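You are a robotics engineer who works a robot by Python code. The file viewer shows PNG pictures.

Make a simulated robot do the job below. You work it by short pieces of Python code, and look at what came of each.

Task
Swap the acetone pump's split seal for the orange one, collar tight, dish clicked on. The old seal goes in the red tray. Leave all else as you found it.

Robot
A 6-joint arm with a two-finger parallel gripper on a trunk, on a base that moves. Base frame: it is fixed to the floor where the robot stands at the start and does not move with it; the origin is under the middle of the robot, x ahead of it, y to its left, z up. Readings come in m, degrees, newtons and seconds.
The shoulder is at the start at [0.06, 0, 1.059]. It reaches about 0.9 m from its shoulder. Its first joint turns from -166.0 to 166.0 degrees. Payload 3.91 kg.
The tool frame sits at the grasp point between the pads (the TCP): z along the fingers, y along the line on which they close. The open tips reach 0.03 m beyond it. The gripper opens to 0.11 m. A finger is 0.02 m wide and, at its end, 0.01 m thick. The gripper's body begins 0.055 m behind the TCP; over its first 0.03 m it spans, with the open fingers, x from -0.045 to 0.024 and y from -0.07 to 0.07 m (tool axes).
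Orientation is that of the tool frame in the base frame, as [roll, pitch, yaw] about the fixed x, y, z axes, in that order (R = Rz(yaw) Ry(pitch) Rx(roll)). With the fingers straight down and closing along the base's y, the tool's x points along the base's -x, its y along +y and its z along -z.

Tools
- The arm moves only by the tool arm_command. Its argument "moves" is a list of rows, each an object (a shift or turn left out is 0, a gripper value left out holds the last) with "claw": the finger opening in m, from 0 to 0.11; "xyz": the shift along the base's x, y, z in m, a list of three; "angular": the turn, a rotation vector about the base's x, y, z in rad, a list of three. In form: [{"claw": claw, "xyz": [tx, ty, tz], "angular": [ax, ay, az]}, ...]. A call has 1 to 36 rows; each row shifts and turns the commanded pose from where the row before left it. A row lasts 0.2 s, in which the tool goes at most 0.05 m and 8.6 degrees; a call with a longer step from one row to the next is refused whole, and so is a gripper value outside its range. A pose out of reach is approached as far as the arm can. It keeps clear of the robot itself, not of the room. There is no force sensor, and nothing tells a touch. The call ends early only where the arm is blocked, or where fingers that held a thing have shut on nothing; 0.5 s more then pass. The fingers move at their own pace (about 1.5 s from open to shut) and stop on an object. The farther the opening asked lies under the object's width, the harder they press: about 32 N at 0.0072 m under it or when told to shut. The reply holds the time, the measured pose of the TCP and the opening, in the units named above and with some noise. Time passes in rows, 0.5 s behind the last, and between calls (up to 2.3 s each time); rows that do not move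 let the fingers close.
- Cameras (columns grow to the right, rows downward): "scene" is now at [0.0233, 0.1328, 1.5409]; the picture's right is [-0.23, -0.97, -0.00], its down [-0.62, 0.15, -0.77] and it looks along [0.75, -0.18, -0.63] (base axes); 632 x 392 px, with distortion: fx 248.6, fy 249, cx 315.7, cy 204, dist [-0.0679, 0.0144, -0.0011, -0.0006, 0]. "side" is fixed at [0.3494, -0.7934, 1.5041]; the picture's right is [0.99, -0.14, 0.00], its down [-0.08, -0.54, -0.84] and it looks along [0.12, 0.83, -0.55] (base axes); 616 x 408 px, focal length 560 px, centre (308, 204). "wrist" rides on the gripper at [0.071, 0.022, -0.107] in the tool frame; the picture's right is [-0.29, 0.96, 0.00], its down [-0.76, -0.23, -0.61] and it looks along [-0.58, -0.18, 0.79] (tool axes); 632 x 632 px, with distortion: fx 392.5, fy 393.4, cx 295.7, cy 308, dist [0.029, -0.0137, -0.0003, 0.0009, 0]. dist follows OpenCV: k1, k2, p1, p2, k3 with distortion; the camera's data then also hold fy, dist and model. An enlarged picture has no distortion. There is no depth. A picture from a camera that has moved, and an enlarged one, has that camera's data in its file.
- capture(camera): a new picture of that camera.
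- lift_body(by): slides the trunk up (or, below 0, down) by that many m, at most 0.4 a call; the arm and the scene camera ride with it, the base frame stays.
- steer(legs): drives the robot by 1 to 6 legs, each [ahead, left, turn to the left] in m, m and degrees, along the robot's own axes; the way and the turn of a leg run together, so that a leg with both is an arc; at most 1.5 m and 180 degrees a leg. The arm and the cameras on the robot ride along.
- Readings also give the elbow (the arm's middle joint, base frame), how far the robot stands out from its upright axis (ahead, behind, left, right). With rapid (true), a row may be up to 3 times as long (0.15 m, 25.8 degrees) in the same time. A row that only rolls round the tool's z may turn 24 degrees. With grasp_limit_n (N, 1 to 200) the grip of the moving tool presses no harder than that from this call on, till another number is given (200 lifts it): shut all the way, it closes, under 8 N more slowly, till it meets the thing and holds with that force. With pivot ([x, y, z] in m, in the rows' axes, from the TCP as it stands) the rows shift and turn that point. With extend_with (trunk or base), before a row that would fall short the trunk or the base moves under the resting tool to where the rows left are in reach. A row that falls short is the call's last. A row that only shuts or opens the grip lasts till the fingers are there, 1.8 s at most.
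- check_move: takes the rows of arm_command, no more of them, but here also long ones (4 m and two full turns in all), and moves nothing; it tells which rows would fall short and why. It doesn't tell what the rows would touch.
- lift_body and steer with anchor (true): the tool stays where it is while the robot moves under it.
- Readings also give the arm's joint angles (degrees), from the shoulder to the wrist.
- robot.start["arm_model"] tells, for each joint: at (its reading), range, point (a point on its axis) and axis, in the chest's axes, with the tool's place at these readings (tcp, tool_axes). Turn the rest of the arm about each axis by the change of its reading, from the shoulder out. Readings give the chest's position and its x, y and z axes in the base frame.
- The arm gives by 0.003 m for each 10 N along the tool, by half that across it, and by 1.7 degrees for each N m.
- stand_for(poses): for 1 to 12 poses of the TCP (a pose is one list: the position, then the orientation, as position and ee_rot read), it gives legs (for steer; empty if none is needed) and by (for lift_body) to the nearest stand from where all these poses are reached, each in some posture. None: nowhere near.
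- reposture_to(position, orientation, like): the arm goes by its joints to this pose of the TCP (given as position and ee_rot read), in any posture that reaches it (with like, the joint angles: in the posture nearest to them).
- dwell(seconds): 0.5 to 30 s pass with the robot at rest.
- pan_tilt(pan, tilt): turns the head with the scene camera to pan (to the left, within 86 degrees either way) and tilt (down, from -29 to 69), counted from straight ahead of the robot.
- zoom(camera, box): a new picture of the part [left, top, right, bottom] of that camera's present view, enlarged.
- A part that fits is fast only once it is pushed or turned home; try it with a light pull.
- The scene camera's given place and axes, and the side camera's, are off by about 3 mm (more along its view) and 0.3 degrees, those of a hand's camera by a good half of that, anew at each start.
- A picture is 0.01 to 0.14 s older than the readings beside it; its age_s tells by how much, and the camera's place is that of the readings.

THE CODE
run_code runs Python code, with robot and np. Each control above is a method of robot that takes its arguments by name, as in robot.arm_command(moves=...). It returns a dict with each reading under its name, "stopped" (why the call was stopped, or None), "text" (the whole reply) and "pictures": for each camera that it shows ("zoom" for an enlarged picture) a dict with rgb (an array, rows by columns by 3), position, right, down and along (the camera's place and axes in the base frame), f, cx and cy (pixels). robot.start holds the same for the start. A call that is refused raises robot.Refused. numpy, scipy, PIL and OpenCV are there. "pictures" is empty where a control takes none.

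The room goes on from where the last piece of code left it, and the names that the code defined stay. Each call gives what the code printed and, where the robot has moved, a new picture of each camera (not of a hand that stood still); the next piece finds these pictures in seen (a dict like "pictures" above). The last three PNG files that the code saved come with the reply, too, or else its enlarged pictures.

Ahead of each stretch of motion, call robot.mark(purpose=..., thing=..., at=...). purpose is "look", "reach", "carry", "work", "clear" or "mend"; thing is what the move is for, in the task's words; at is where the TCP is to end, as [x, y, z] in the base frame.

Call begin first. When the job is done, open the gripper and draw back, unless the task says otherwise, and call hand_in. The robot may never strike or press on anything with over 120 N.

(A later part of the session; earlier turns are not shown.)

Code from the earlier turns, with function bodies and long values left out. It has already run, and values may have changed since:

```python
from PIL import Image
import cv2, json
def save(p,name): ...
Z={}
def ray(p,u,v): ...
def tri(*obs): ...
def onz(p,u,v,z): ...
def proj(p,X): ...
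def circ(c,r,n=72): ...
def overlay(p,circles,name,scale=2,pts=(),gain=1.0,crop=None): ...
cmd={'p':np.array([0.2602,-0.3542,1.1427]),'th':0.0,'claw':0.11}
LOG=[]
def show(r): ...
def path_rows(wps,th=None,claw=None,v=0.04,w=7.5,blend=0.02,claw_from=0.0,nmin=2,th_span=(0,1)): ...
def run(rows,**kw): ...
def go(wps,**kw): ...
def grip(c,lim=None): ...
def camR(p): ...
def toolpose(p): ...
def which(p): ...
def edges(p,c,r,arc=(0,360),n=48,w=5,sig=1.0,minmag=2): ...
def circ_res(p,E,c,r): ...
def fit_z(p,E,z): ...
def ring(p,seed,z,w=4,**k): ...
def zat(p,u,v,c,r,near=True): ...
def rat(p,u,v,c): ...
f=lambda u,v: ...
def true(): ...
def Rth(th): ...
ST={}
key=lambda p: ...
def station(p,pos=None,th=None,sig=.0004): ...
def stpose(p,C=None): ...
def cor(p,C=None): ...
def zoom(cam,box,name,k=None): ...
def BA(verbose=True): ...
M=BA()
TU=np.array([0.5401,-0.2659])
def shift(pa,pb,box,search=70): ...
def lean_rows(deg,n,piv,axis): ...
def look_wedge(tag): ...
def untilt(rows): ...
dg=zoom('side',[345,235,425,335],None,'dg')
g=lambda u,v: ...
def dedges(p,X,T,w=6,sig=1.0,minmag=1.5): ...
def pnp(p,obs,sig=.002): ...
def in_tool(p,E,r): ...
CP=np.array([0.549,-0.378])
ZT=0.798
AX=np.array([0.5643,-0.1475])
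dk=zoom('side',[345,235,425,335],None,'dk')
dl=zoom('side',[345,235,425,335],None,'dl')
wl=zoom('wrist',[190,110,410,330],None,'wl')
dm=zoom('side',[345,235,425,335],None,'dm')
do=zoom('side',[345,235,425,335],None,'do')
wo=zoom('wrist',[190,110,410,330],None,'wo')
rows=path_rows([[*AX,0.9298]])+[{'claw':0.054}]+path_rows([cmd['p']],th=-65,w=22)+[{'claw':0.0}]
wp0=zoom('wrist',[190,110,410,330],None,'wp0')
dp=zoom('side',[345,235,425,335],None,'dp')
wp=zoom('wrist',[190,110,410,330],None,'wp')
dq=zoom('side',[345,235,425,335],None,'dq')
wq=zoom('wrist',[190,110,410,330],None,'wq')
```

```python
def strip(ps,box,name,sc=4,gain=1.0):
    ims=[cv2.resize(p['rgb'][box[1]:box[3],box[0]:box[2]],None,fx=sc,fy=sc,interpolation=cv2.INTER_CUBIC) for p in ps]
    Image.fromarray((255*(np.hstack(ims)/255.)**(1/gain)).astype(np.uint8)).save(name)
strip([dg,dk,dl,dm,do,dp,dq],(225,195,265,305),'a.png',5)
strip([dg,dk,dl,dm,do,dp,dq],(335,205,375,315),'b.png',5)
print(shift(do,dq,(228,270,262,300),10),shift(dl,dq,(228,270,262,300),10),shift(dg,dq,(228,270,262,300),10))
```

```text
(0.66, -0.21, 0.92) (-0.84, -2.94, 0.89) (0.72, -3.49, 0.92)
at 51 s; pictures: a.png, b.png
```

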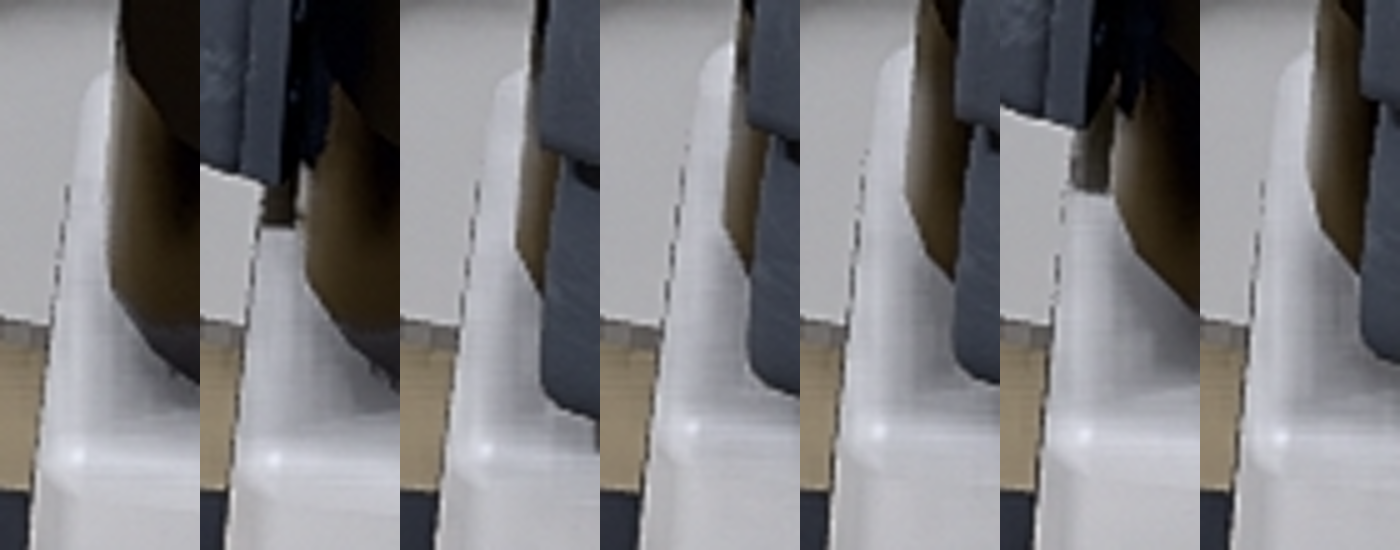

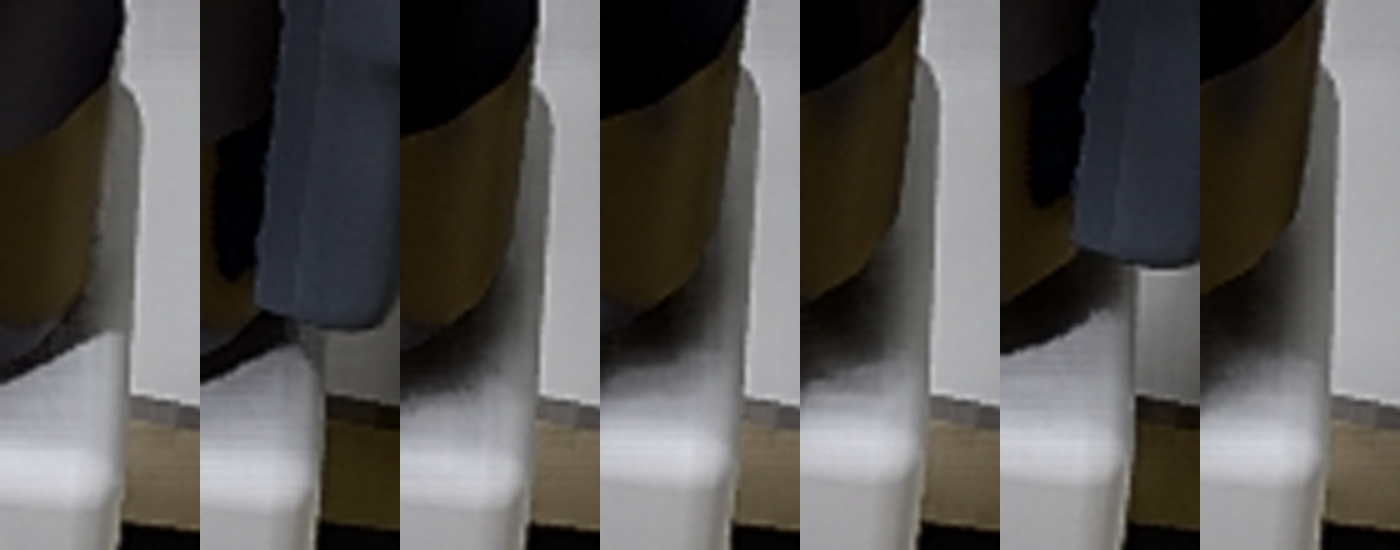

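```python
rows=path_rows([[*AX,0.9316]])+[{'claw':0.054}]+path_rows([cmd['p']],th=-65,w=22)+[{'claw':0.0}]
r=run(rows)
wr0=zoom('wrist',[190,110,410,330],None,'wr0')
r=go([cmd['p']+[0,0,0.0035]],th=57,w=18)
dr=zoom('side',[345,235,425,335],None,'dr');overlay(dr,[],'a.png',2,gain=1.6,crop=(150,0,450,400));wr=zoom('wrist',[190,110,410,330],None,'wr');overlay(wr,[],'b.png',1,gain=1.6)
strip([dg,dk,dp,dr],(220,120,375,320),'c.png',2)
print('bottle',shift(dk,dr,(325,285,362,315),20),'pin',shift(dk,dr,(295,128,328,170),20))
```

```text
{'stopped': None, 'clock': 56.3, 'position': [0.5637, -0.1474, 0.932], 'ee_rot': [-179.8, 0.0, 114.9], 'grip_width': 0.0416, 'joint angles': [16.2, 47.1, 0.0, 72.5, -0.1, 60.6, 48.9], 'chest position': [0.002, 0.0001, 1.0585], 'robot x, y, heading': [0.0019, -0.0004, 0.0]} cmd [ 0.5643 -0.1475  0.9316] -65.0
{'stopped': None, 'clock': 58.7, 'position': [0.5633, -0.1466, 0.935], 'ee_rot': [179.9, 0.0, -123.3], 'grip_width': 0.0416, 'joint angles': [16.3, 46.7, 0.0, 72.4, 0.0, 60.9, -73.2], 'chest position': [0.0019, 0.0001, 1.0585], 'robot x, y, heading': [0.0019, -0.0004, 0.0]} cmd [ 0.5643 -0.1475  0.9351] 57.0
bottle (0.29, -1.57, 0.98) pin (-0.18, -0.97, 0.9)
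at 59 s; pictures: scene, wrist, side, a.png, b.png, c.png
```

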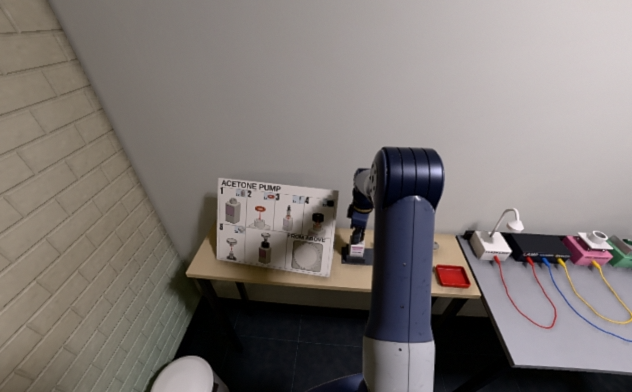

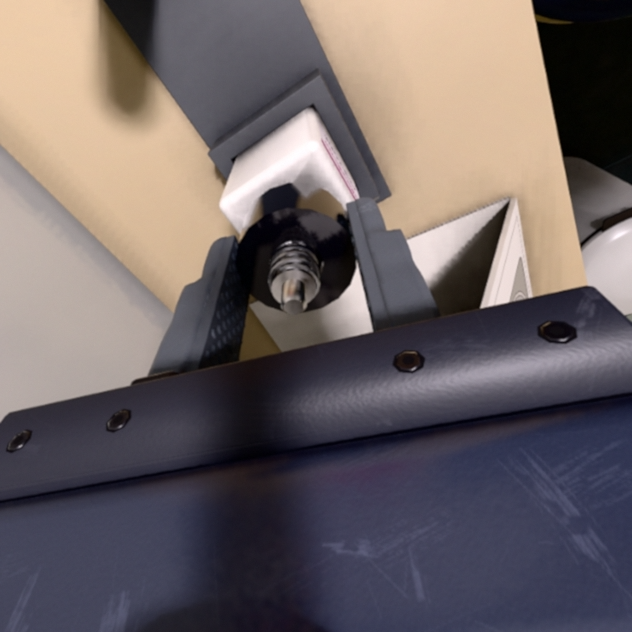

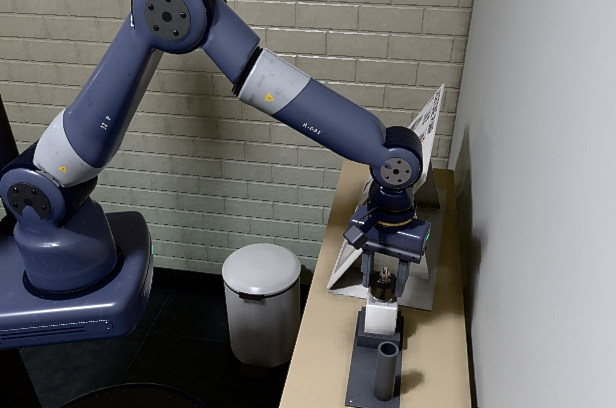

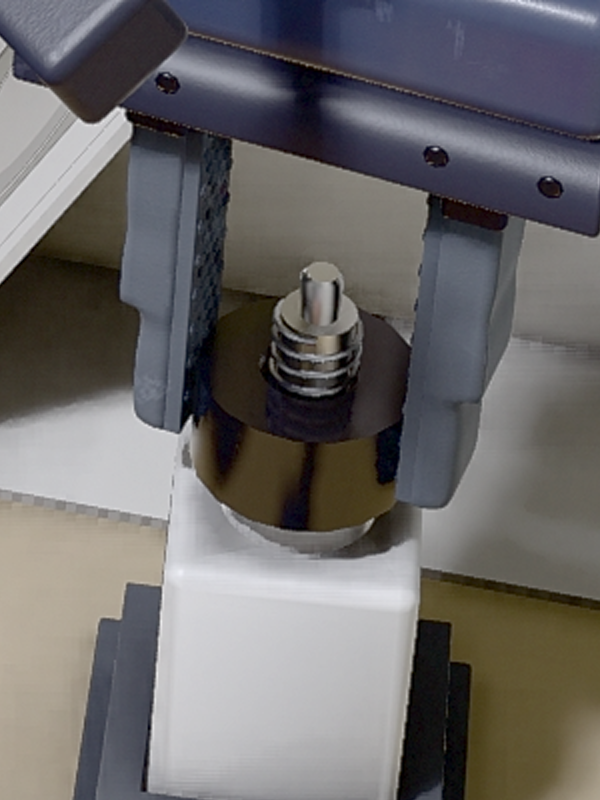

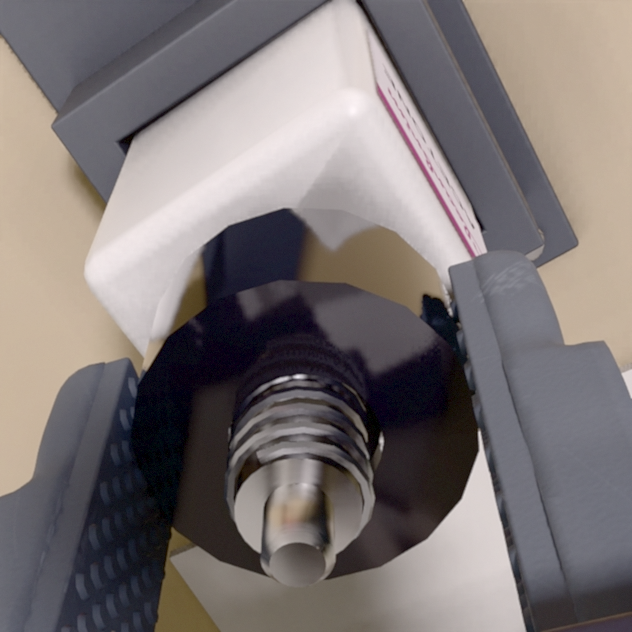

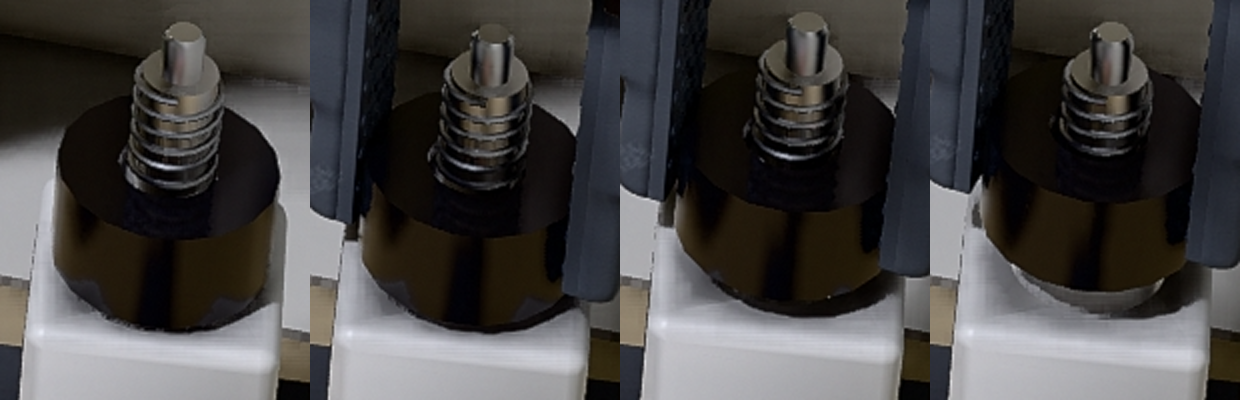

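```python
robot.mark(purpose='carry',thing='collar',at=[*CP,0.8325])
r=go([[*AX,0.948]],v=0.006)
t=zoom('side',[345,235,425,335],None,'t');s_=shift(dr,t,(300,128,325,150),30);print('pin',s_)
if abs(s_[1])<4:
    r=go([[*AX,0.995]],v=0.015)
ds=zoom('side',[345,235,425,335],None,'ds');overlay(ds,[],'a.png',3,gain=1.6,crop=(180,0,440,400));ws=zoom('wrist',[190,110,410,330],None,'ws');overlay(ws,[],'b.png',1,gain=1.6)
```

```text
{'stopped': None, 'clock': 59.7, 'position': [0.5635, -0.1483, 0.9495], 'ee_rot': [179.9, 0.0, -123.4], 'grip_width': 0.0416, 'joint angles': [16.4, 45.6, 0.0, 71.8, 0.0, 62.7, -73.1], 'chest position': [0.0019, 0.0001, 1.0585], 'robot x, y, heading': [0.0019, -0.0004, 0.0]} cmd [ 0.5643 -0.1475  0.948 ] 57.0
pin (0.06, 0.09, 0.89)
{'stopped': None, 'clock': 61.1, 'position': [0.563, -0.1481, 0.9945], 'ee_rot': [179.9, 0.0, -123.4], 'grip_width': 0.0416, 'joint angles': [16.5, 42.0, 0.0, 69.2, 0.0, 68.9, -73.2], 'chest position': [0.0018, 0.0001, 1.0585], 'robot x, y, heading': [0.0019, -0.0004, 0.0]} cmd [ 0.5643 -0.1475  0.995 ] 57.0
at 61 s; pictures: scene, wrist, side, a.png, b.png
```

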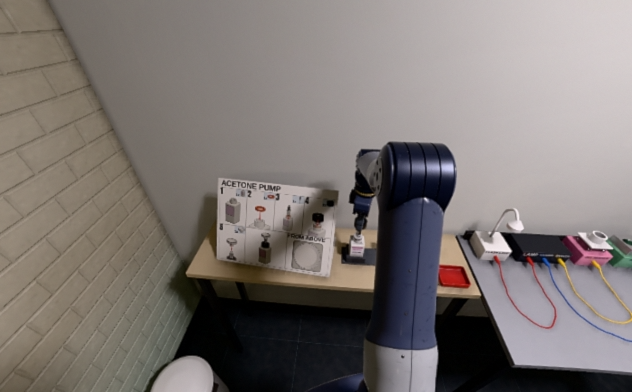

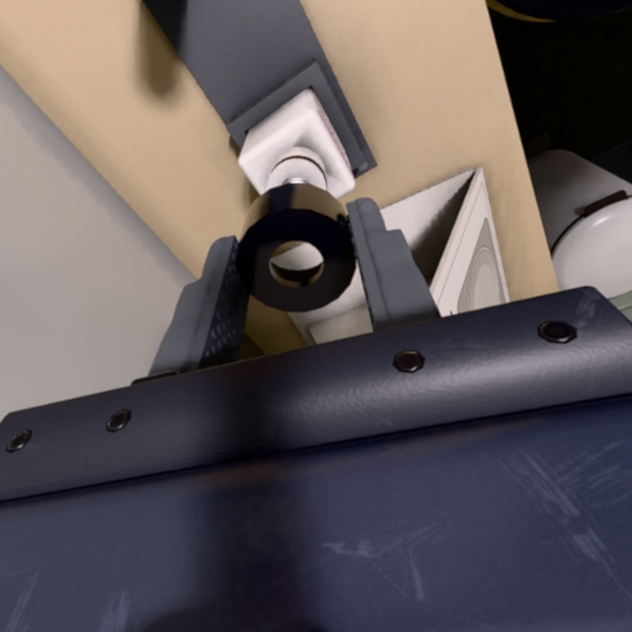

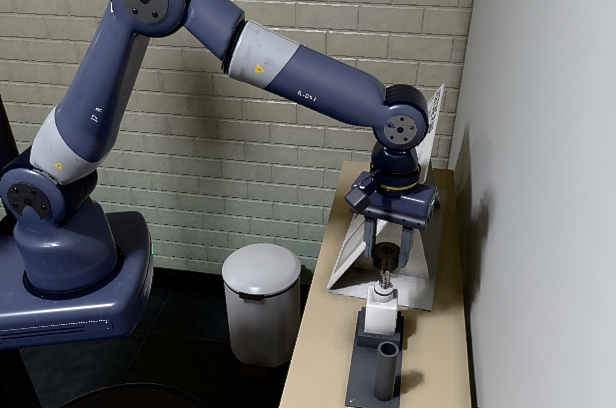

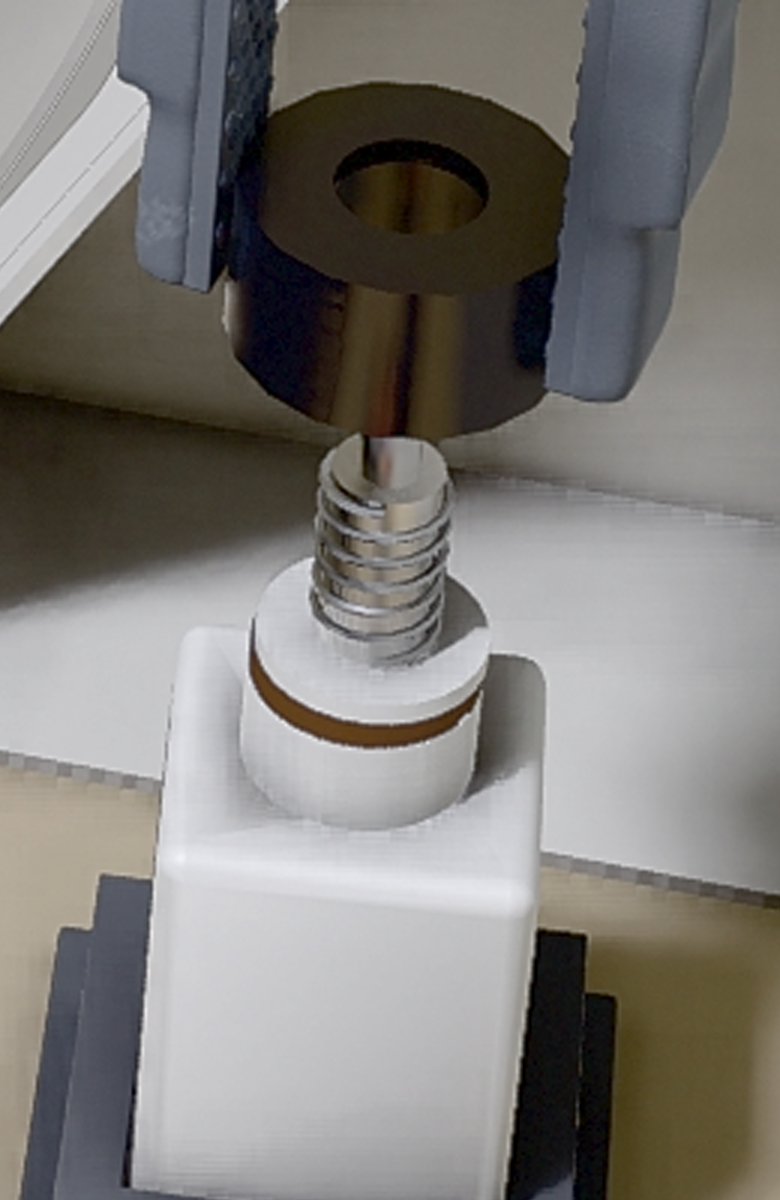

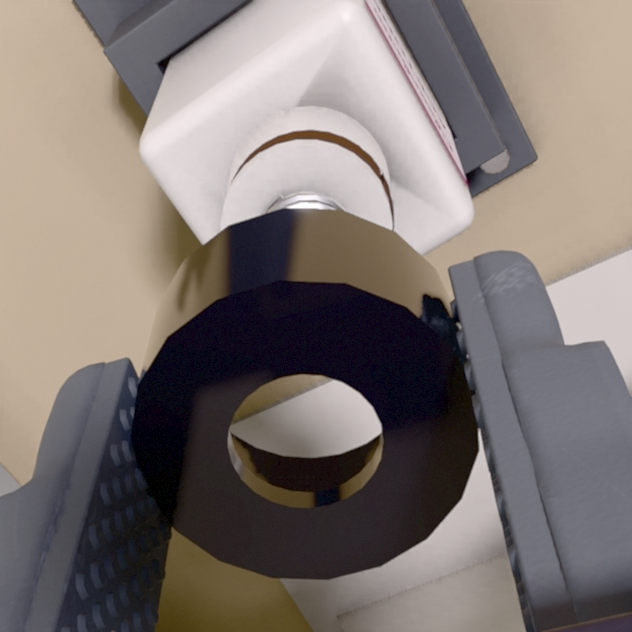

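```python
print('neck sides',rat(ds,*g(241,730),AX),rat(ds,*g(476,745),AX),'flange',rat(ds,*g(254,620),AX),rat(ds,*g(490,640),AX))
for nm,uv in dict(neckbase=(362,829),sealbot=(368,748),sealtop=(370,724),flangetop=(372,704)).items():print(nm,zat(ds,*g(*uv),AX,.015))
E=ring(cor(ws),[(131,420),(305,281),(481,420),(310,579)],.982);cc=in_tool(ws,E,.0213);print(cc)
E=ring(cor(ws),[(227,440),(305,374),(383,440),(305,507)],cc[1][2]);print(fit_z(cor(ws),E,cc[1][2]))
print('collar bottom/top from side',zat(ds,*g(390,437),cc[1],.0213),zat(ds,*g(405,294),cc[1],.0213))
zc=ZT+0.0225+cc[0][2]/1e3;print(zc)
r=go([[*CP,0.975],[*CP,zc+0.004]],th=30,blend=0.06)
r=go([[*CP,zc-0.0003]])
wt0=zoom('wrist',[190,110,410,330],None,'wt0')
robot.mark(purpose='clear',thing='collar',at=[*CP,0.95])
r=grip(0.056)
wt=zoom('wrist',[190,110,410,330],'a.png','wt');print(shift(wt0,wt,(220,365,390,515),30))
```

```text
neck sides (0.0156, 0.8899) (-0.0149, 0.8921) flange (0.0151, 0.909) (-0.0152, 0.9102)
neckbase 0.8886
sealbot 0.9025
sealtop 0.9066
flangetop 0.91
ring [ 0.5644 -0.1475  0.982 ] 0.0211 36 0.64
(array([-0.53, -0.21, 13.86]), array([ 0.5648, -0.1472,  0.9811]), np.float64(0.64))
ring [ 0.5648 -0.1471  0.9811] 0.0096 48 0.25
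(array([ 0.5647509 , -0.14714229,  0.9811    ]), np.float64(0.009585134049523172))
collar bottom/top from side 0.9588 0.9812
0.83436
{'stopped': None, 'clock': 64.1, 'position': [0.5469, -0.3776, 0.838], 'ee_rot': [179.8, -0.2, -150.0], 'grip_width': 0.0416, 'joint angles': [37.8, 68.6, 0.0, 47.5, -0.1, 64.1, -67.7], 'chest position': [0.0007, -0.0011, 1.0592], 'robot x, y, heading': [0.0019, -0.0004, 0.0]} cmd [ 0.549  -0.378   0.8384] 30.0
{'stopped': None, 'clock': 64.8, 'position': [0.547, -0.3775, 0.8355], 'ee_rot': [179.8, -0.2, -150.0], 'grip_width': 0.0416, 'joint angles': [37.7, 69.0, 0.0, 47.6, -0.1, 63.6, -67.7], 'chest position': [0.0006, -0.0011, 1.0592], 'robot x, y, heading': [0.0019, -0.0004, 0.0]} cmd [ 0.549  -0.378   0.8341] 30.0
{'stopped': None, 'clock': 65.4, 'position': [0.5468, -0.3777, 0.8356], 'ee_rot': [179.8, -0.2, -150.0], 'grip_width': 0.0558, 'joint angles': [37.8, 69.0, 0.0, 47.6, -0.1, 63.7, -67.7], 'chest position': [0.0007, -0.0011, 1.0592], 'robot x, y, heading': [0.0019, -0.0004, 0.0]} cmd [ 0.549  -0.378   0.8341] 30.0
(1.85, 0.03, 0.99)
at 65 s; pictures: scene, wrist, side, a.png
```

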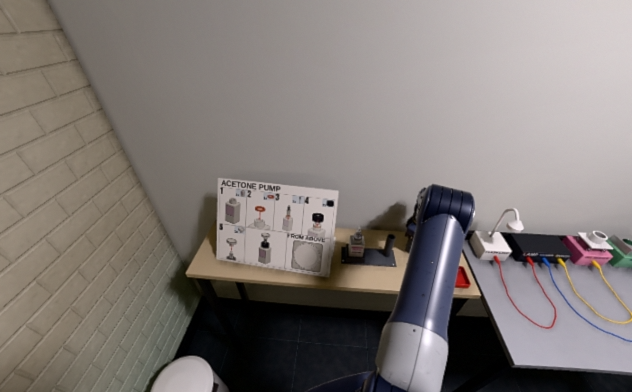

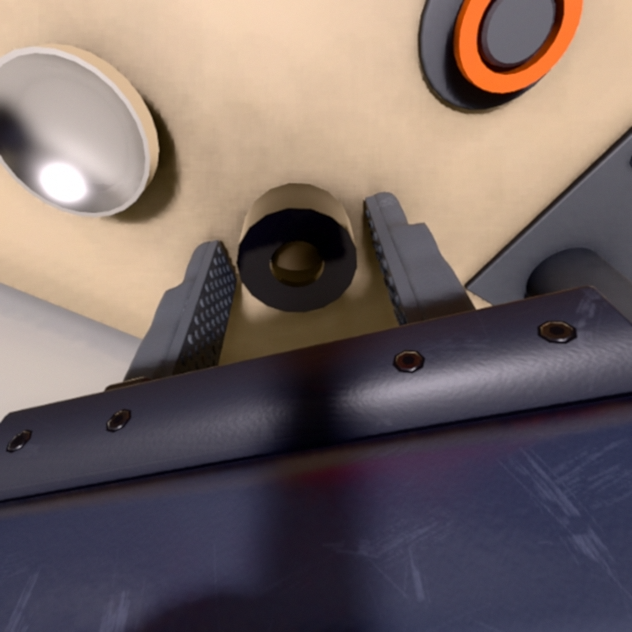

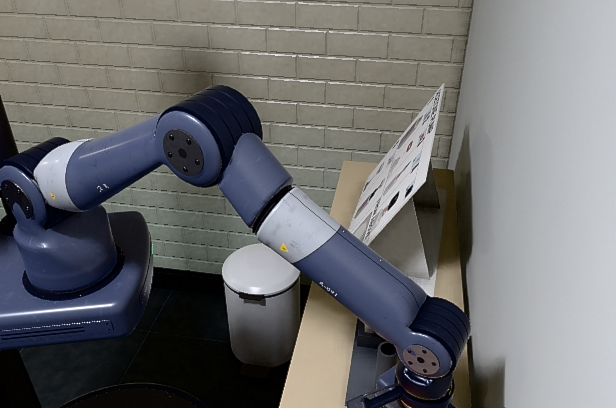

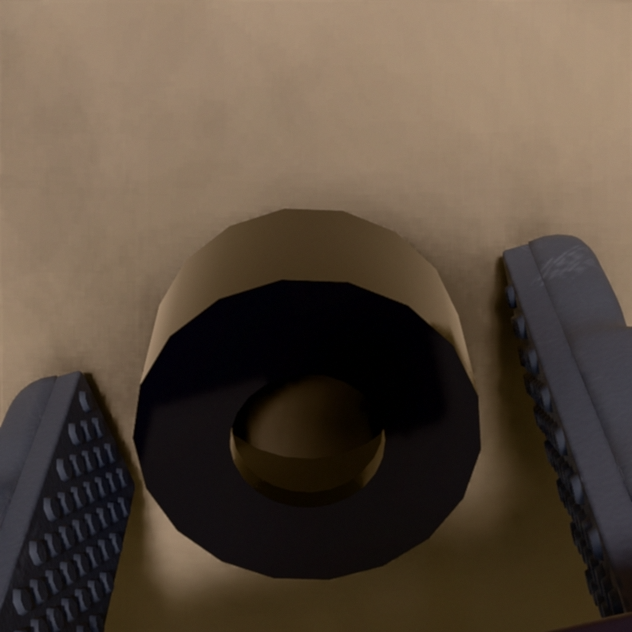

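```python
ST[key(wt)]['p']=np.array([0.5472,-0.3777,0.8353])
wt2=zoom('wrist',[410,0,590,130],'c.png','wt2');wt3=zoom('wrist',[0,30,190,230],None,'wt3')
robot.mark(purpose='reach',thing='pump stem',at=[*AX,0.944])
r=go([[*CP,0.975],[*AX,1.01],[*AX,0.944]],claw=0.04,claw_from=0.2,blend=0.045)
wu=zoom('wrist',[190,110,410,330],None,'wu');overlay(cor(wu),[((*AX,.910),.015),((*AX,.9466),.004),((*AX,.937),.0077)],'a.png',1,gain=1.2)
du=zoom('side',[345,235,425,335],None,'du');overlay(du,[],'b.png',2,gain=1.6,crop=(150,0,450,400))
```

```text
{'stopped': None, 'clock': 68.4, 'position': [0.5639, -0.1452, 0.9444], 'ee_rot': [179.9, -0.2, -150.0], 'grip_width': 0.04, 'joint angles': [16.1, 46.0, 0.0, 71.9, -0.1, 62.2, -46.0], 'chest position': [0.0007, -0.0, 1.0588], 'robot x, y, heading': [0.0019, -0.0004, 0.0]} cmd [ 0.5643 -0.1475  0.944 ] 30.0
at 68 s; pictures: scene, wrist, side, c.png, a.png, b.png
```

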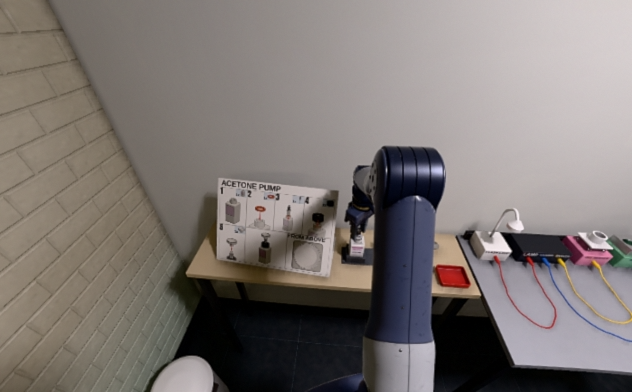

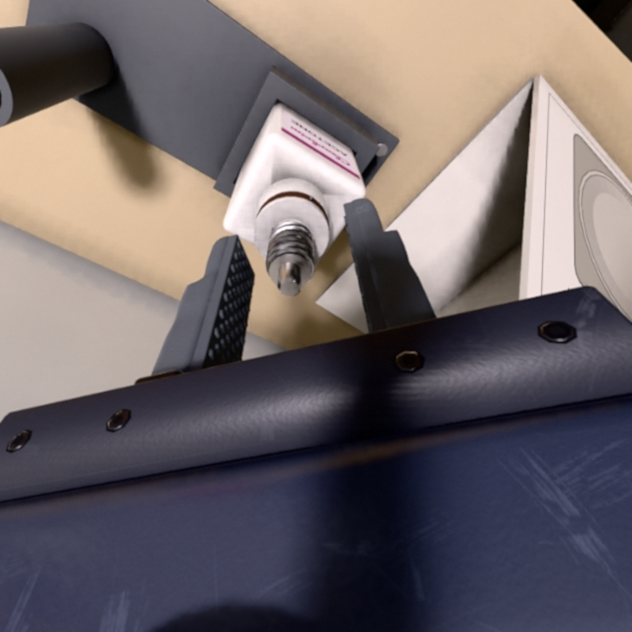

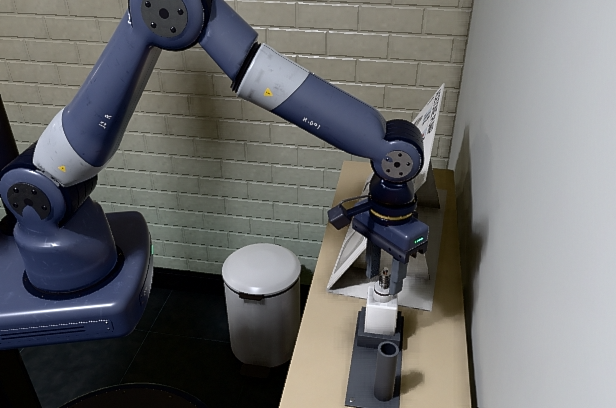

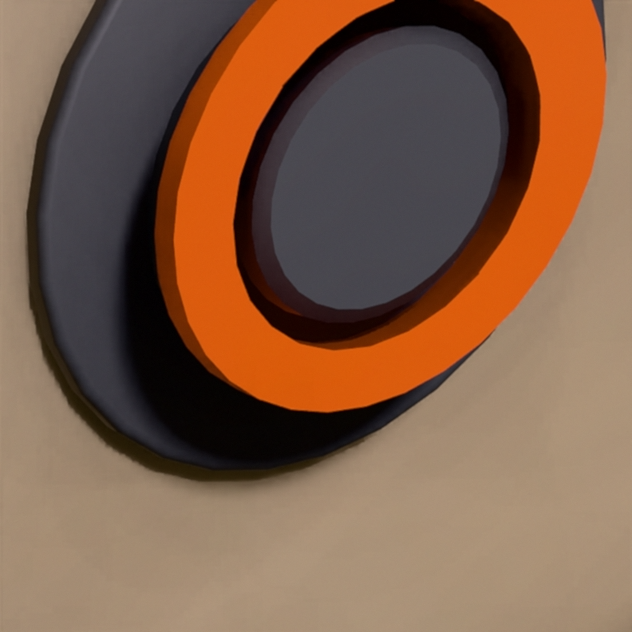

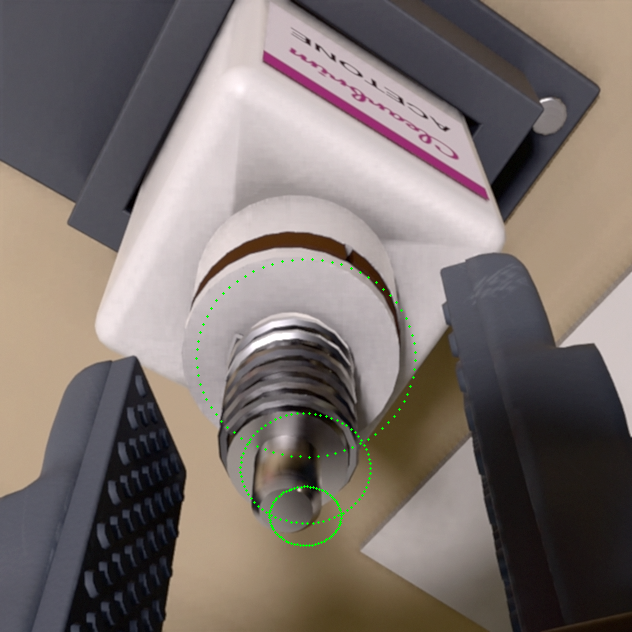

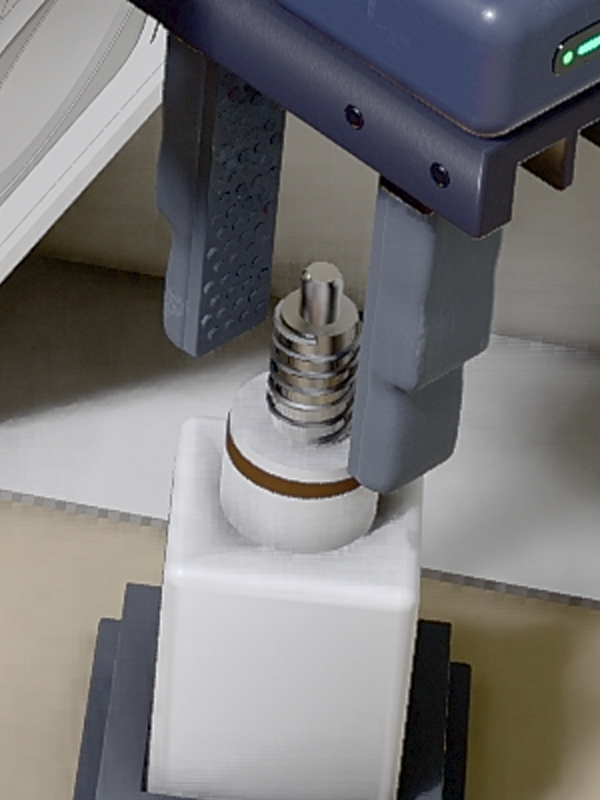

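```python
pnp(wu,[(wu,M['kFL'],543,111),(wu,M['kBR'],67,222),(wu,M['pFL'],599,90),(wu,M['cb'],360,550)])
E=ring(cor(wu),[(181,352),(290,249),(400,345),(215,420)],.910,w=3,arc=(120,290));fl=in_tool(wu,E,.0151);print(fl,fit_z(cor(wu),E,.910))
print('pin',tri((cor(wu),287,510),(cor(du),150+322/2-.25,272/2-.25)))
def rebase(p):
    cmd['p']=stpose(p)[0].copy()
rebase(wu)
c=fit_z(cor(wu),E,.910)[0]
r=go([[c[0],c[1],0.944]])
r=grip(0.0)
wv0=zoom('wrist',[190,110,410,330],None,'wv0');dv0=zoom('side',[345,235,425,335],None,'dv0');print('bottle',shift(du,dv0,(228,270,362,315),20))
robot.mark(purpose='carry',thing='pump',at=[*TU,0.937])
r=go([cmd['p']+[0,0,0.014]],v=0.005)
wv=zoom('wrist',[190,110,410,330],'a.png','wv');dv=zoom('side',[345,235,425,335],None,'dv');overlay(dv,[],'b.png',2,gain=1.6,crop=(150,0,450,400));print('bottle',shift(du,dv,(228,280,362,315),40))
```

```text
pnp [ 0.5634 -0.1457  0.9451] [-0.9  1.8  1.1] [ 0.01 -0.06  0.2 ] res [-0.6 -1.6  0.3  1.1  0.6  0.6 -0.2  0.1]
ring [ 0.5625 -0.1481  0.91  ] 0.0147 43 0.3
(array([ 0.24, -2.18, 38.7 ]), array([ 0.5643, -0.1477,  0.9064]), np.float64(0.3)) (array([ 0.56251471, -0.14810558,  0.91      ]), np.float64(0.014721885967512597))
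pin (array([ 0.5642, -0.1476,  0.9462]), [0.0002, 0.0002])
{'stopped': None, 'clock': 69.0, 'position': [0.5635, -0.1472, 0.9446], 'ee_rot': [179.9, -0.2, -150.0], 'grip_width': 0.04, 'joint angles': [16.5, 46.0, 0.0, 72.0, 0.0, 62.2, -46.4], 'chest position': [0.0007, -0.0001, 1.0588], 'robot x, y, heading': [0.0019, -0.0004, 0.0]} cmd [ 0.5625 -0.1481  0.944 ] 30.0
{'stopped': None, 'clock': 69.8, 'position': [0.5628, -0.1495, 0.9449], 'ee_rot': [179.9, -0.2, -150.0], 'grip_width': 0.016, 'joint angles': [16.5, 46.0, 0.0, 71.9, -0.1, 62.3, -46.5], 'chest position': [0.0007, -0.0, 1.0588], 'robot x, y, heading': [0.0019, -0.0004, 0.0]} cmd [ 0.5625 -0.1481  0.944 ] 30.0
bottle (0.76, -0.0, 0.97)
{'stopped': None, 'clock': 71.7, 'position': [0.5622, -0.1502, 0.9571], 'ee_rot': [179.8, -0.2, -150.0], 'grip_width': 0.016, 'joint angles': [16.6, 45.0, 0.0, 71.2, 0.0, 64.1, -46.5], 'chest position': [0.0007, -0.0, 1.0588], 'robot x, y, heading': [0.0019, -0.0004, 0.0]} cmd [ 0.5625 -0.1481  0.958 ] 30.0
bottle (1.05, 0.82, 0.97)
at 72 s; pictures: scene, wrist, side, a.png, b.png
```

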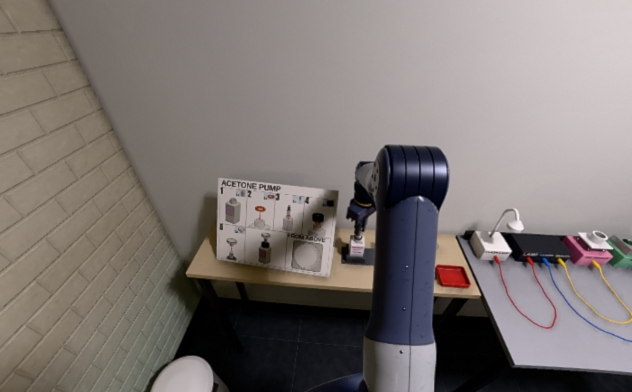

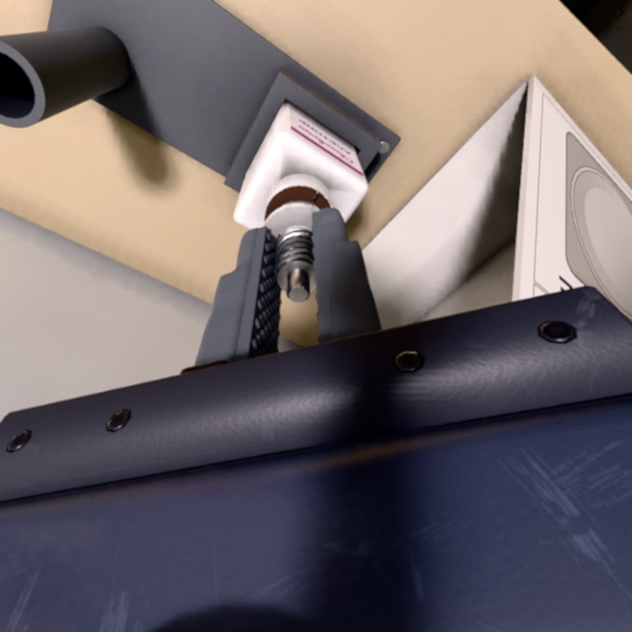

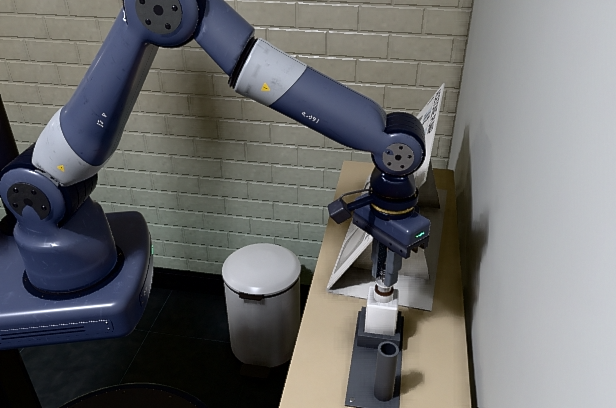

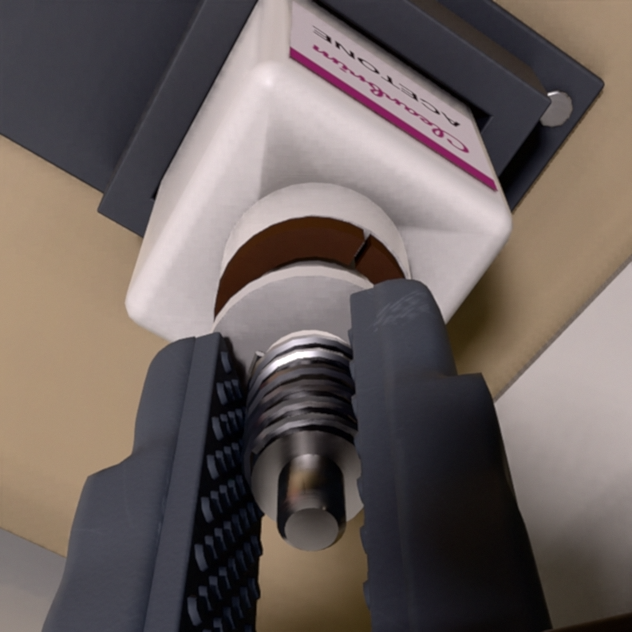

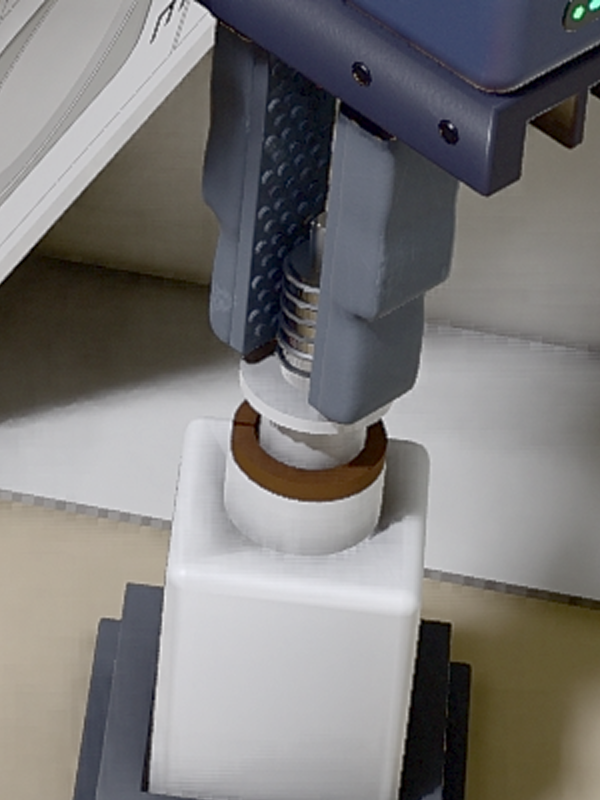

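```python
r=go([cmd['p']+[0.0003,0.0013,0.015],cmd['p']+[0.0003,0.0013,0.097]],v=0.022)
ww=zoom('wrist',[190,110,410,330],'a.png','ww');dw=zoom('side',[345,215,425,315],None,'dw');overlay(dw,[],'b.png',3,gain=1.4,crop=(180,0,440,400))
sw=zoom('scene',[338,190,378,250],None,'sw');overlay(sw,[],'c.png',2,gain=1.4,crop=(180,0,460,389))
```

```text
{'stopped': None, 'clock': 73.5, 'position': [0.5632, -0.149, 1.0546], 'ee_rot': [179.9, -0.2, -150.0], 'grip_width': 0.016, 'joint angles': [16.4, 38.5, 0.0, 64.0, -0.1, 77.6, -46.4], 'chest position': [0.0006, -0.0, 1.0588], 'robot x, y, heading': [0.0019, -0.0004, 0.0]} cmd [ 0.5628 -0.1468  1.055 ] 30.0
at 74 s; pictures: scene, wrist, side, a.png, b.png, c.png
```

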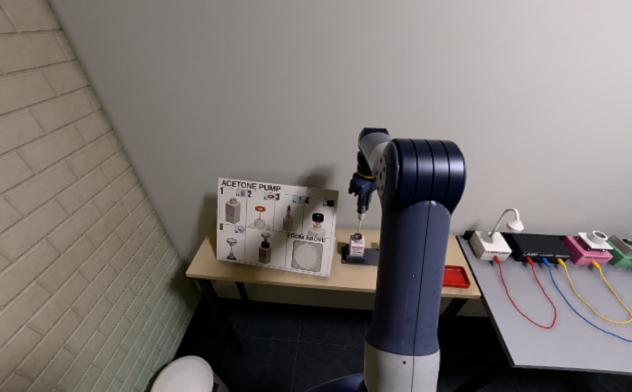

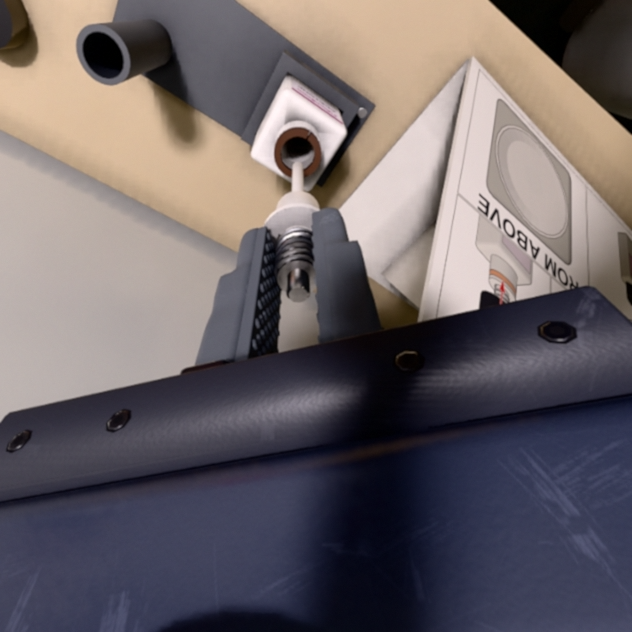

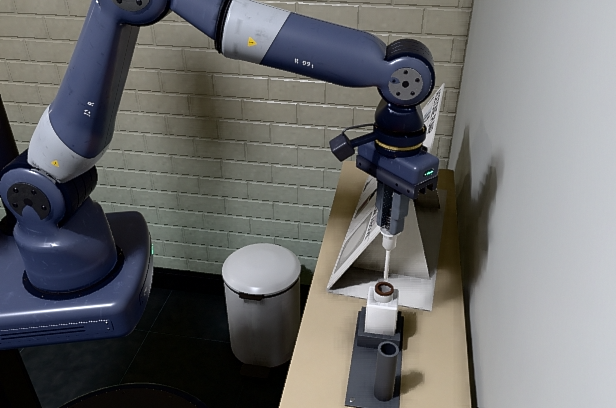

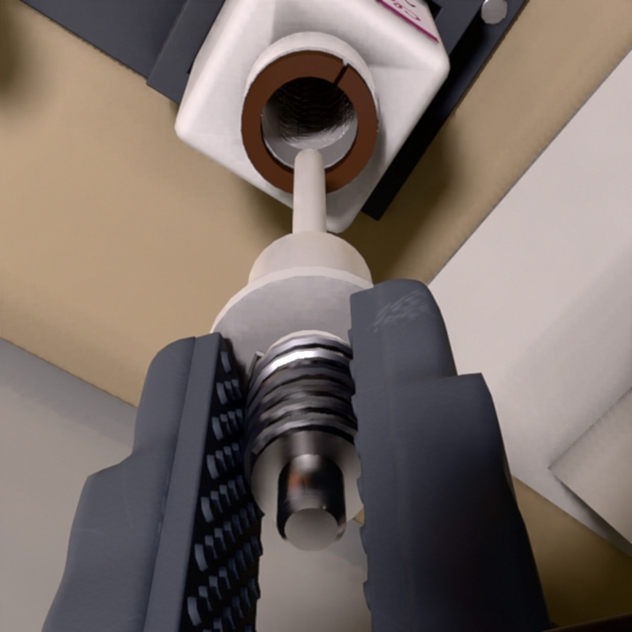

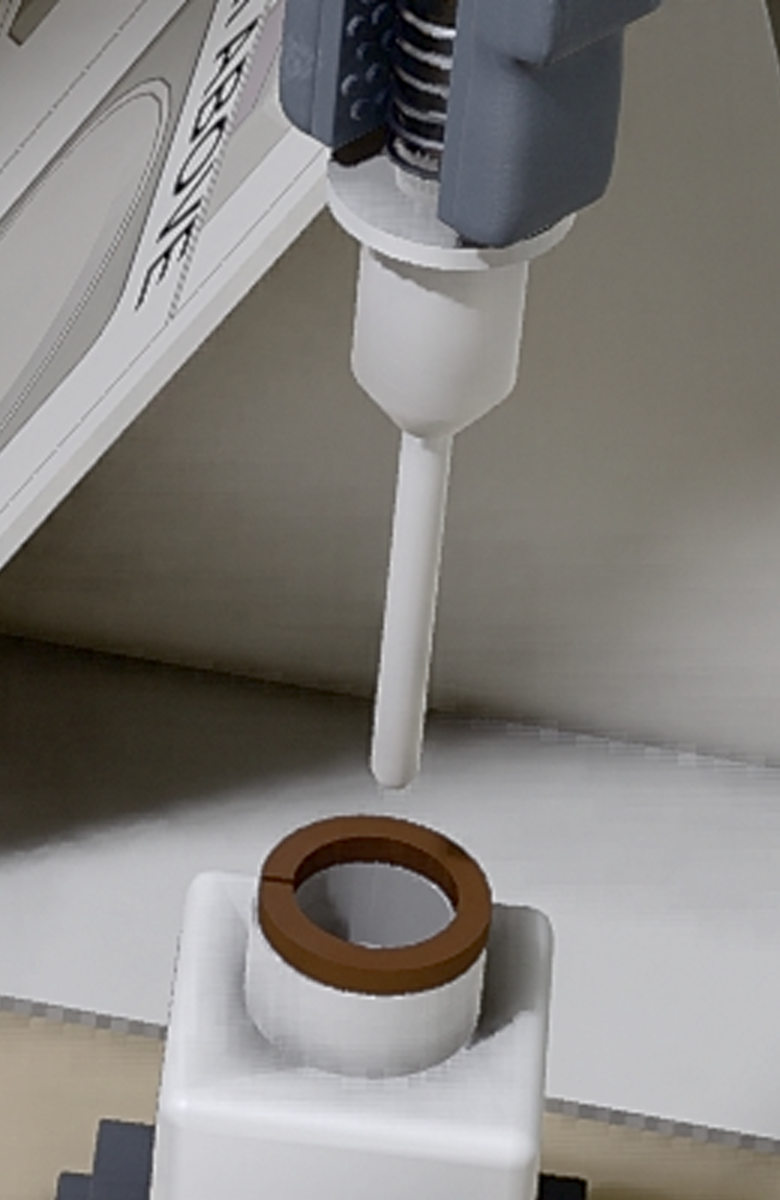

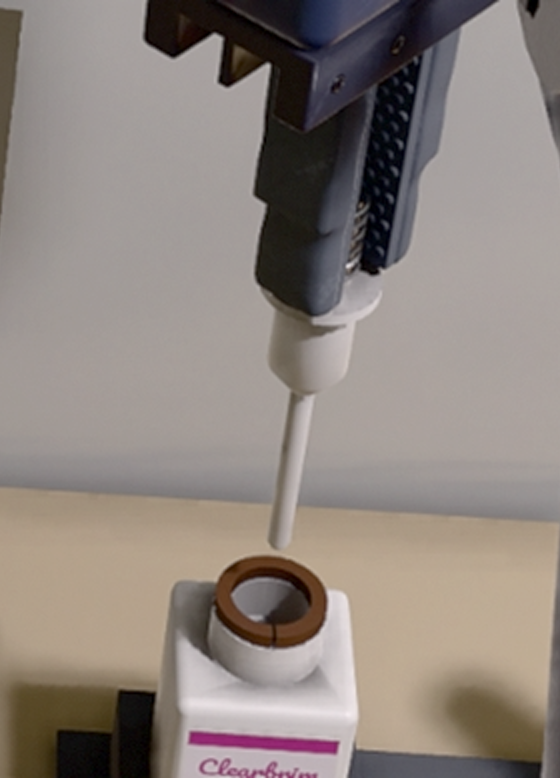

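```python
ww2=zoom('wrist',[55,0,175,110],None,'ww2');ww3=zoom('wrist',[225,40,385,200],'a.png','ww3')
def ringc(p,c,r,w=12,**k):
    pc=cor(p);E=edges(pc,c,r,w=w,**k);c1,r1=fit_z(pc,E,c[2]);E=edges(pc,c1,r1,w=4,**k);c1,r1=fit_z(pc,E,c[2]);E=edges(pc,c1,r1,w=2.5,**k);c1,r1=fit_z(pc,E,c[2]);e=circ_res(pc,E,c1,r1)
    print(' ring',which(p),c1.round(4),round(r1,4),len(E),e.std().round(2));return c1,r1,E[abs(e)<1.5]
def tube_obs(p,**k):
    c,r_,E=ringc(p,M['tubeo'][:3],.0111,**k);return (p,M['tubeo'][:3],*proj(cor(p),c)[0])
pnp(ww,[(ww,M['sc2'],493,11),(ww,M['kBR'],146,83),(ww,M['cb'],549,470),tube_obs(ww2,w=14)])
print(in_tool(ww,edges(cor(ww),*fit_z(cor(ww),[(285,530),(311,509),(338,530),(311,551)],1.056),w=3),.0029))
hs=lambda u,v:(180+u/2-.25,v/2-.25)
tip=tri((cor(ww),309,162),(cor(dw),*g(396,768)),(cor(sw),*hs(280,539)));print('tip',tip, tri((cor(ww),309,162),(cor(dw),*g(396,768))))
print('body',rat(dw,*g(352,365),tip[0]),rat(dw,*g(517,380),tip[0]),rat(ww,249,283,tip[0]),rat(ww,372,283,tip[0]))
c1,r1,E1=ringc(ww,[*AX,.9066],.015,w=8);c2,r2,E2=ringc(dw,onz(cor(dw),*g(376,892),.9066),.015,w=3,arc=(-10,160))
```

```text
ring wrist [ 0.54   -0.2662  0.8992] 0.0118 10 1.03
pnp [ 0.5994 -0.1558  1.0209] [ 36.6  -9.  -34.1] [-1.97  8.7  -6.95] res [  64.2   -9.7   40.1   33.9 -101.8  -46.3   -7.9    5.3]
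(array([-2.14,  0.07, -2.2 ]), array([ 0.6017, -0.1548,  1.0228]), np.float64(0.95))
tip (array([ 0.5706, -0.1527,  0.9273]), [0.0089, 0.0062, 0.0041]) (array([ 0.5696, -0.1573,  0.9357]), [0.0065, 0.0065])
body (0.0159, 0.9932) (-0.0041, 0.9934) (-0.0109, 1.0431) (0.0001, 1.0335)
 ring wrist [ 0.5654 -0.1476  0.9066] 0.0153 15 0.97
 ring side [ 0.565  -0.1477  0.9066] 0.0149 48 0.1
at 74 s; pictures: a.png
```

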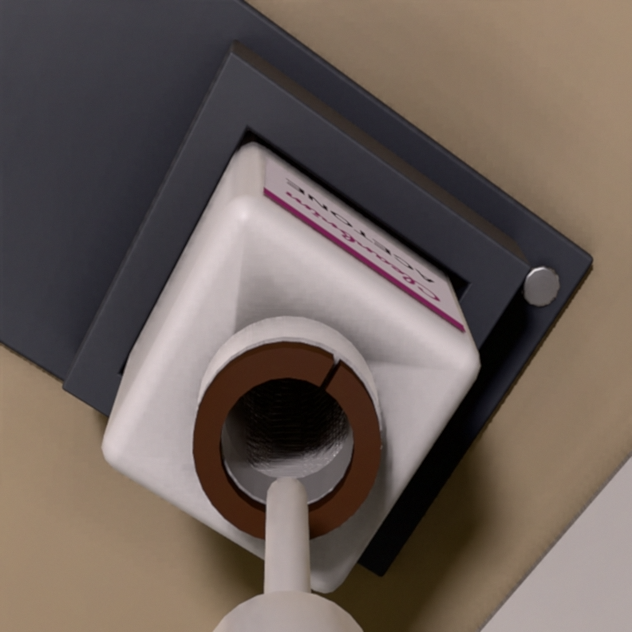

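```python
def key(p): return p.get('sid') or tuple(np.round(p['position'],4))
def zoom(cam,box,name,k=None):
    z=robot.zoom(camera=cam,box=box)['pictures']['zoom']
    if name: save(z,name)
    Z[k or name]=z
    if cam=='wrist': z['sid']=len(LOG);station(z)
    return z
for p in(ww,ww2,ww3):p['sid']=len(LOG);station(p)
pnp(ww,[(ww3,M['sc2'],541,286),(ww3,M['kBR'],62,388),(ww3,M['kFR'],230,52),(ww3,M['kFL'],531,268),(ww3,M['pFL'],593,262)])
pnp(ww,[(ww3,M['sc2'],541,286),(ww3,M['kBR'],62,388),(ww3,M['kFR'],230,52),(ww3,M['kFL'],531,268),(ww3,M['pFL'],593,262),tube_obs(ww2,w=8)])
tip=tri((cor(ww3),286,495),(cor(dw),*g(396,768)),(cor(sw),*hs(280,539)));print('tip',tip, tri((cor(ww3),286,495),(cor(dw),*g(396,768))))
print('body',rat(dw,*g(352,365),tip[0]),rat(dw,*g(517,380),tip[0]),rat(ww,249,283,tip[0]),rat(ww,372,283,tip[0]),rat(sw,*hs(269,350),tip[0]),rat(sw,*hs(350,360),tip[0]))
c1,r1,E1=ringc(ww3,[*AX,.9066],.015,w=8);print('seal by scene',onz(cor(sw),*hs(272,595),.9066))
```

```text
pnp [ 0.5629 -0.1486  1.0541] [ 0.  -1.8 -0.9] [-0.1   0.02  0.03] res [ 0.   1.5 -1.   0.5  1.7  0.3 -1.3 -0.4  0.3 -2. ]
 ring wrist [ 0.5399 -0.2653  0.8992] 0.011 48 0.12
pnp [ 0.563  -0.1487  1.055 ] [ 0.1 -1.9  0. ] [-0.09  0.07  0.05] res [-0.2  1.5 -0.  -0.   2.4  0.7 -1.4 -0.5 -0.1 -2.  -0.5  0.1]
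tip (array([ 0.5656, -0.1483,  0.928 ]), [0.0006, 0.0004, 0.0003]) (array([ 0.5657, -0.1479,  0.9273]), [0.0004, 0.0004])
body (0.0098, 0.9912) (-0.0103, 0.9916) (-0.0091, 0.9903) (0.0107, 0.9909) (0.0098, 0.9943) (-0.0103, 0.9953)
 ring wrist [ 0.5641 -0.1481  0.9066] 0.0153 38 1.06
seal by scene [ 0.5658 -0.1486  0.9066]
at 74 s; pictures: none, as the robot has not moved
```

```python
rebase(ww);OFFP=np.array([0.0024,0.0007])
q=TU-OFFP
r=go([[*q,1.055],[*q,0.984]],blend=0.018,v=0.03)
dx=zoom('side',[345,290,425,380],None,'dx');overlay(cor(dx),[(M['tubeo'][:3],.0111)],'b.png',3,gain=1.4,crop=(180,0,440,400),pts=[[*TU,z] for z in(.9,.92,.94)])
wx=zoom('wrist',[215,90,375,250],None,'wx');overlay(cor(wx),[(M['tubeo'][:3],.0111)],'a.png',1,gain=1.2)
```

```text
{'stopped': None, 'clock': 75.8, 'position': [0.5383, -0.2659, 0.9819], 'ee_rot': [179.9, -0.2, -150.0], 'grip_width': 0.016, 'joint angles': [29.1, 46.2, 0.0, 64.1, -0.1, 69.8, -59.0], 'chest position': [0.0007, -0.0003, 1.0588], 'robot x, y, heading': [0.0019, -0.0004, 0.0]} cmd [ 0.5377 -0.2666  0.984 ] 30.0
at 76 s; pictures: scene, wrist, side, b.png, a.png
```

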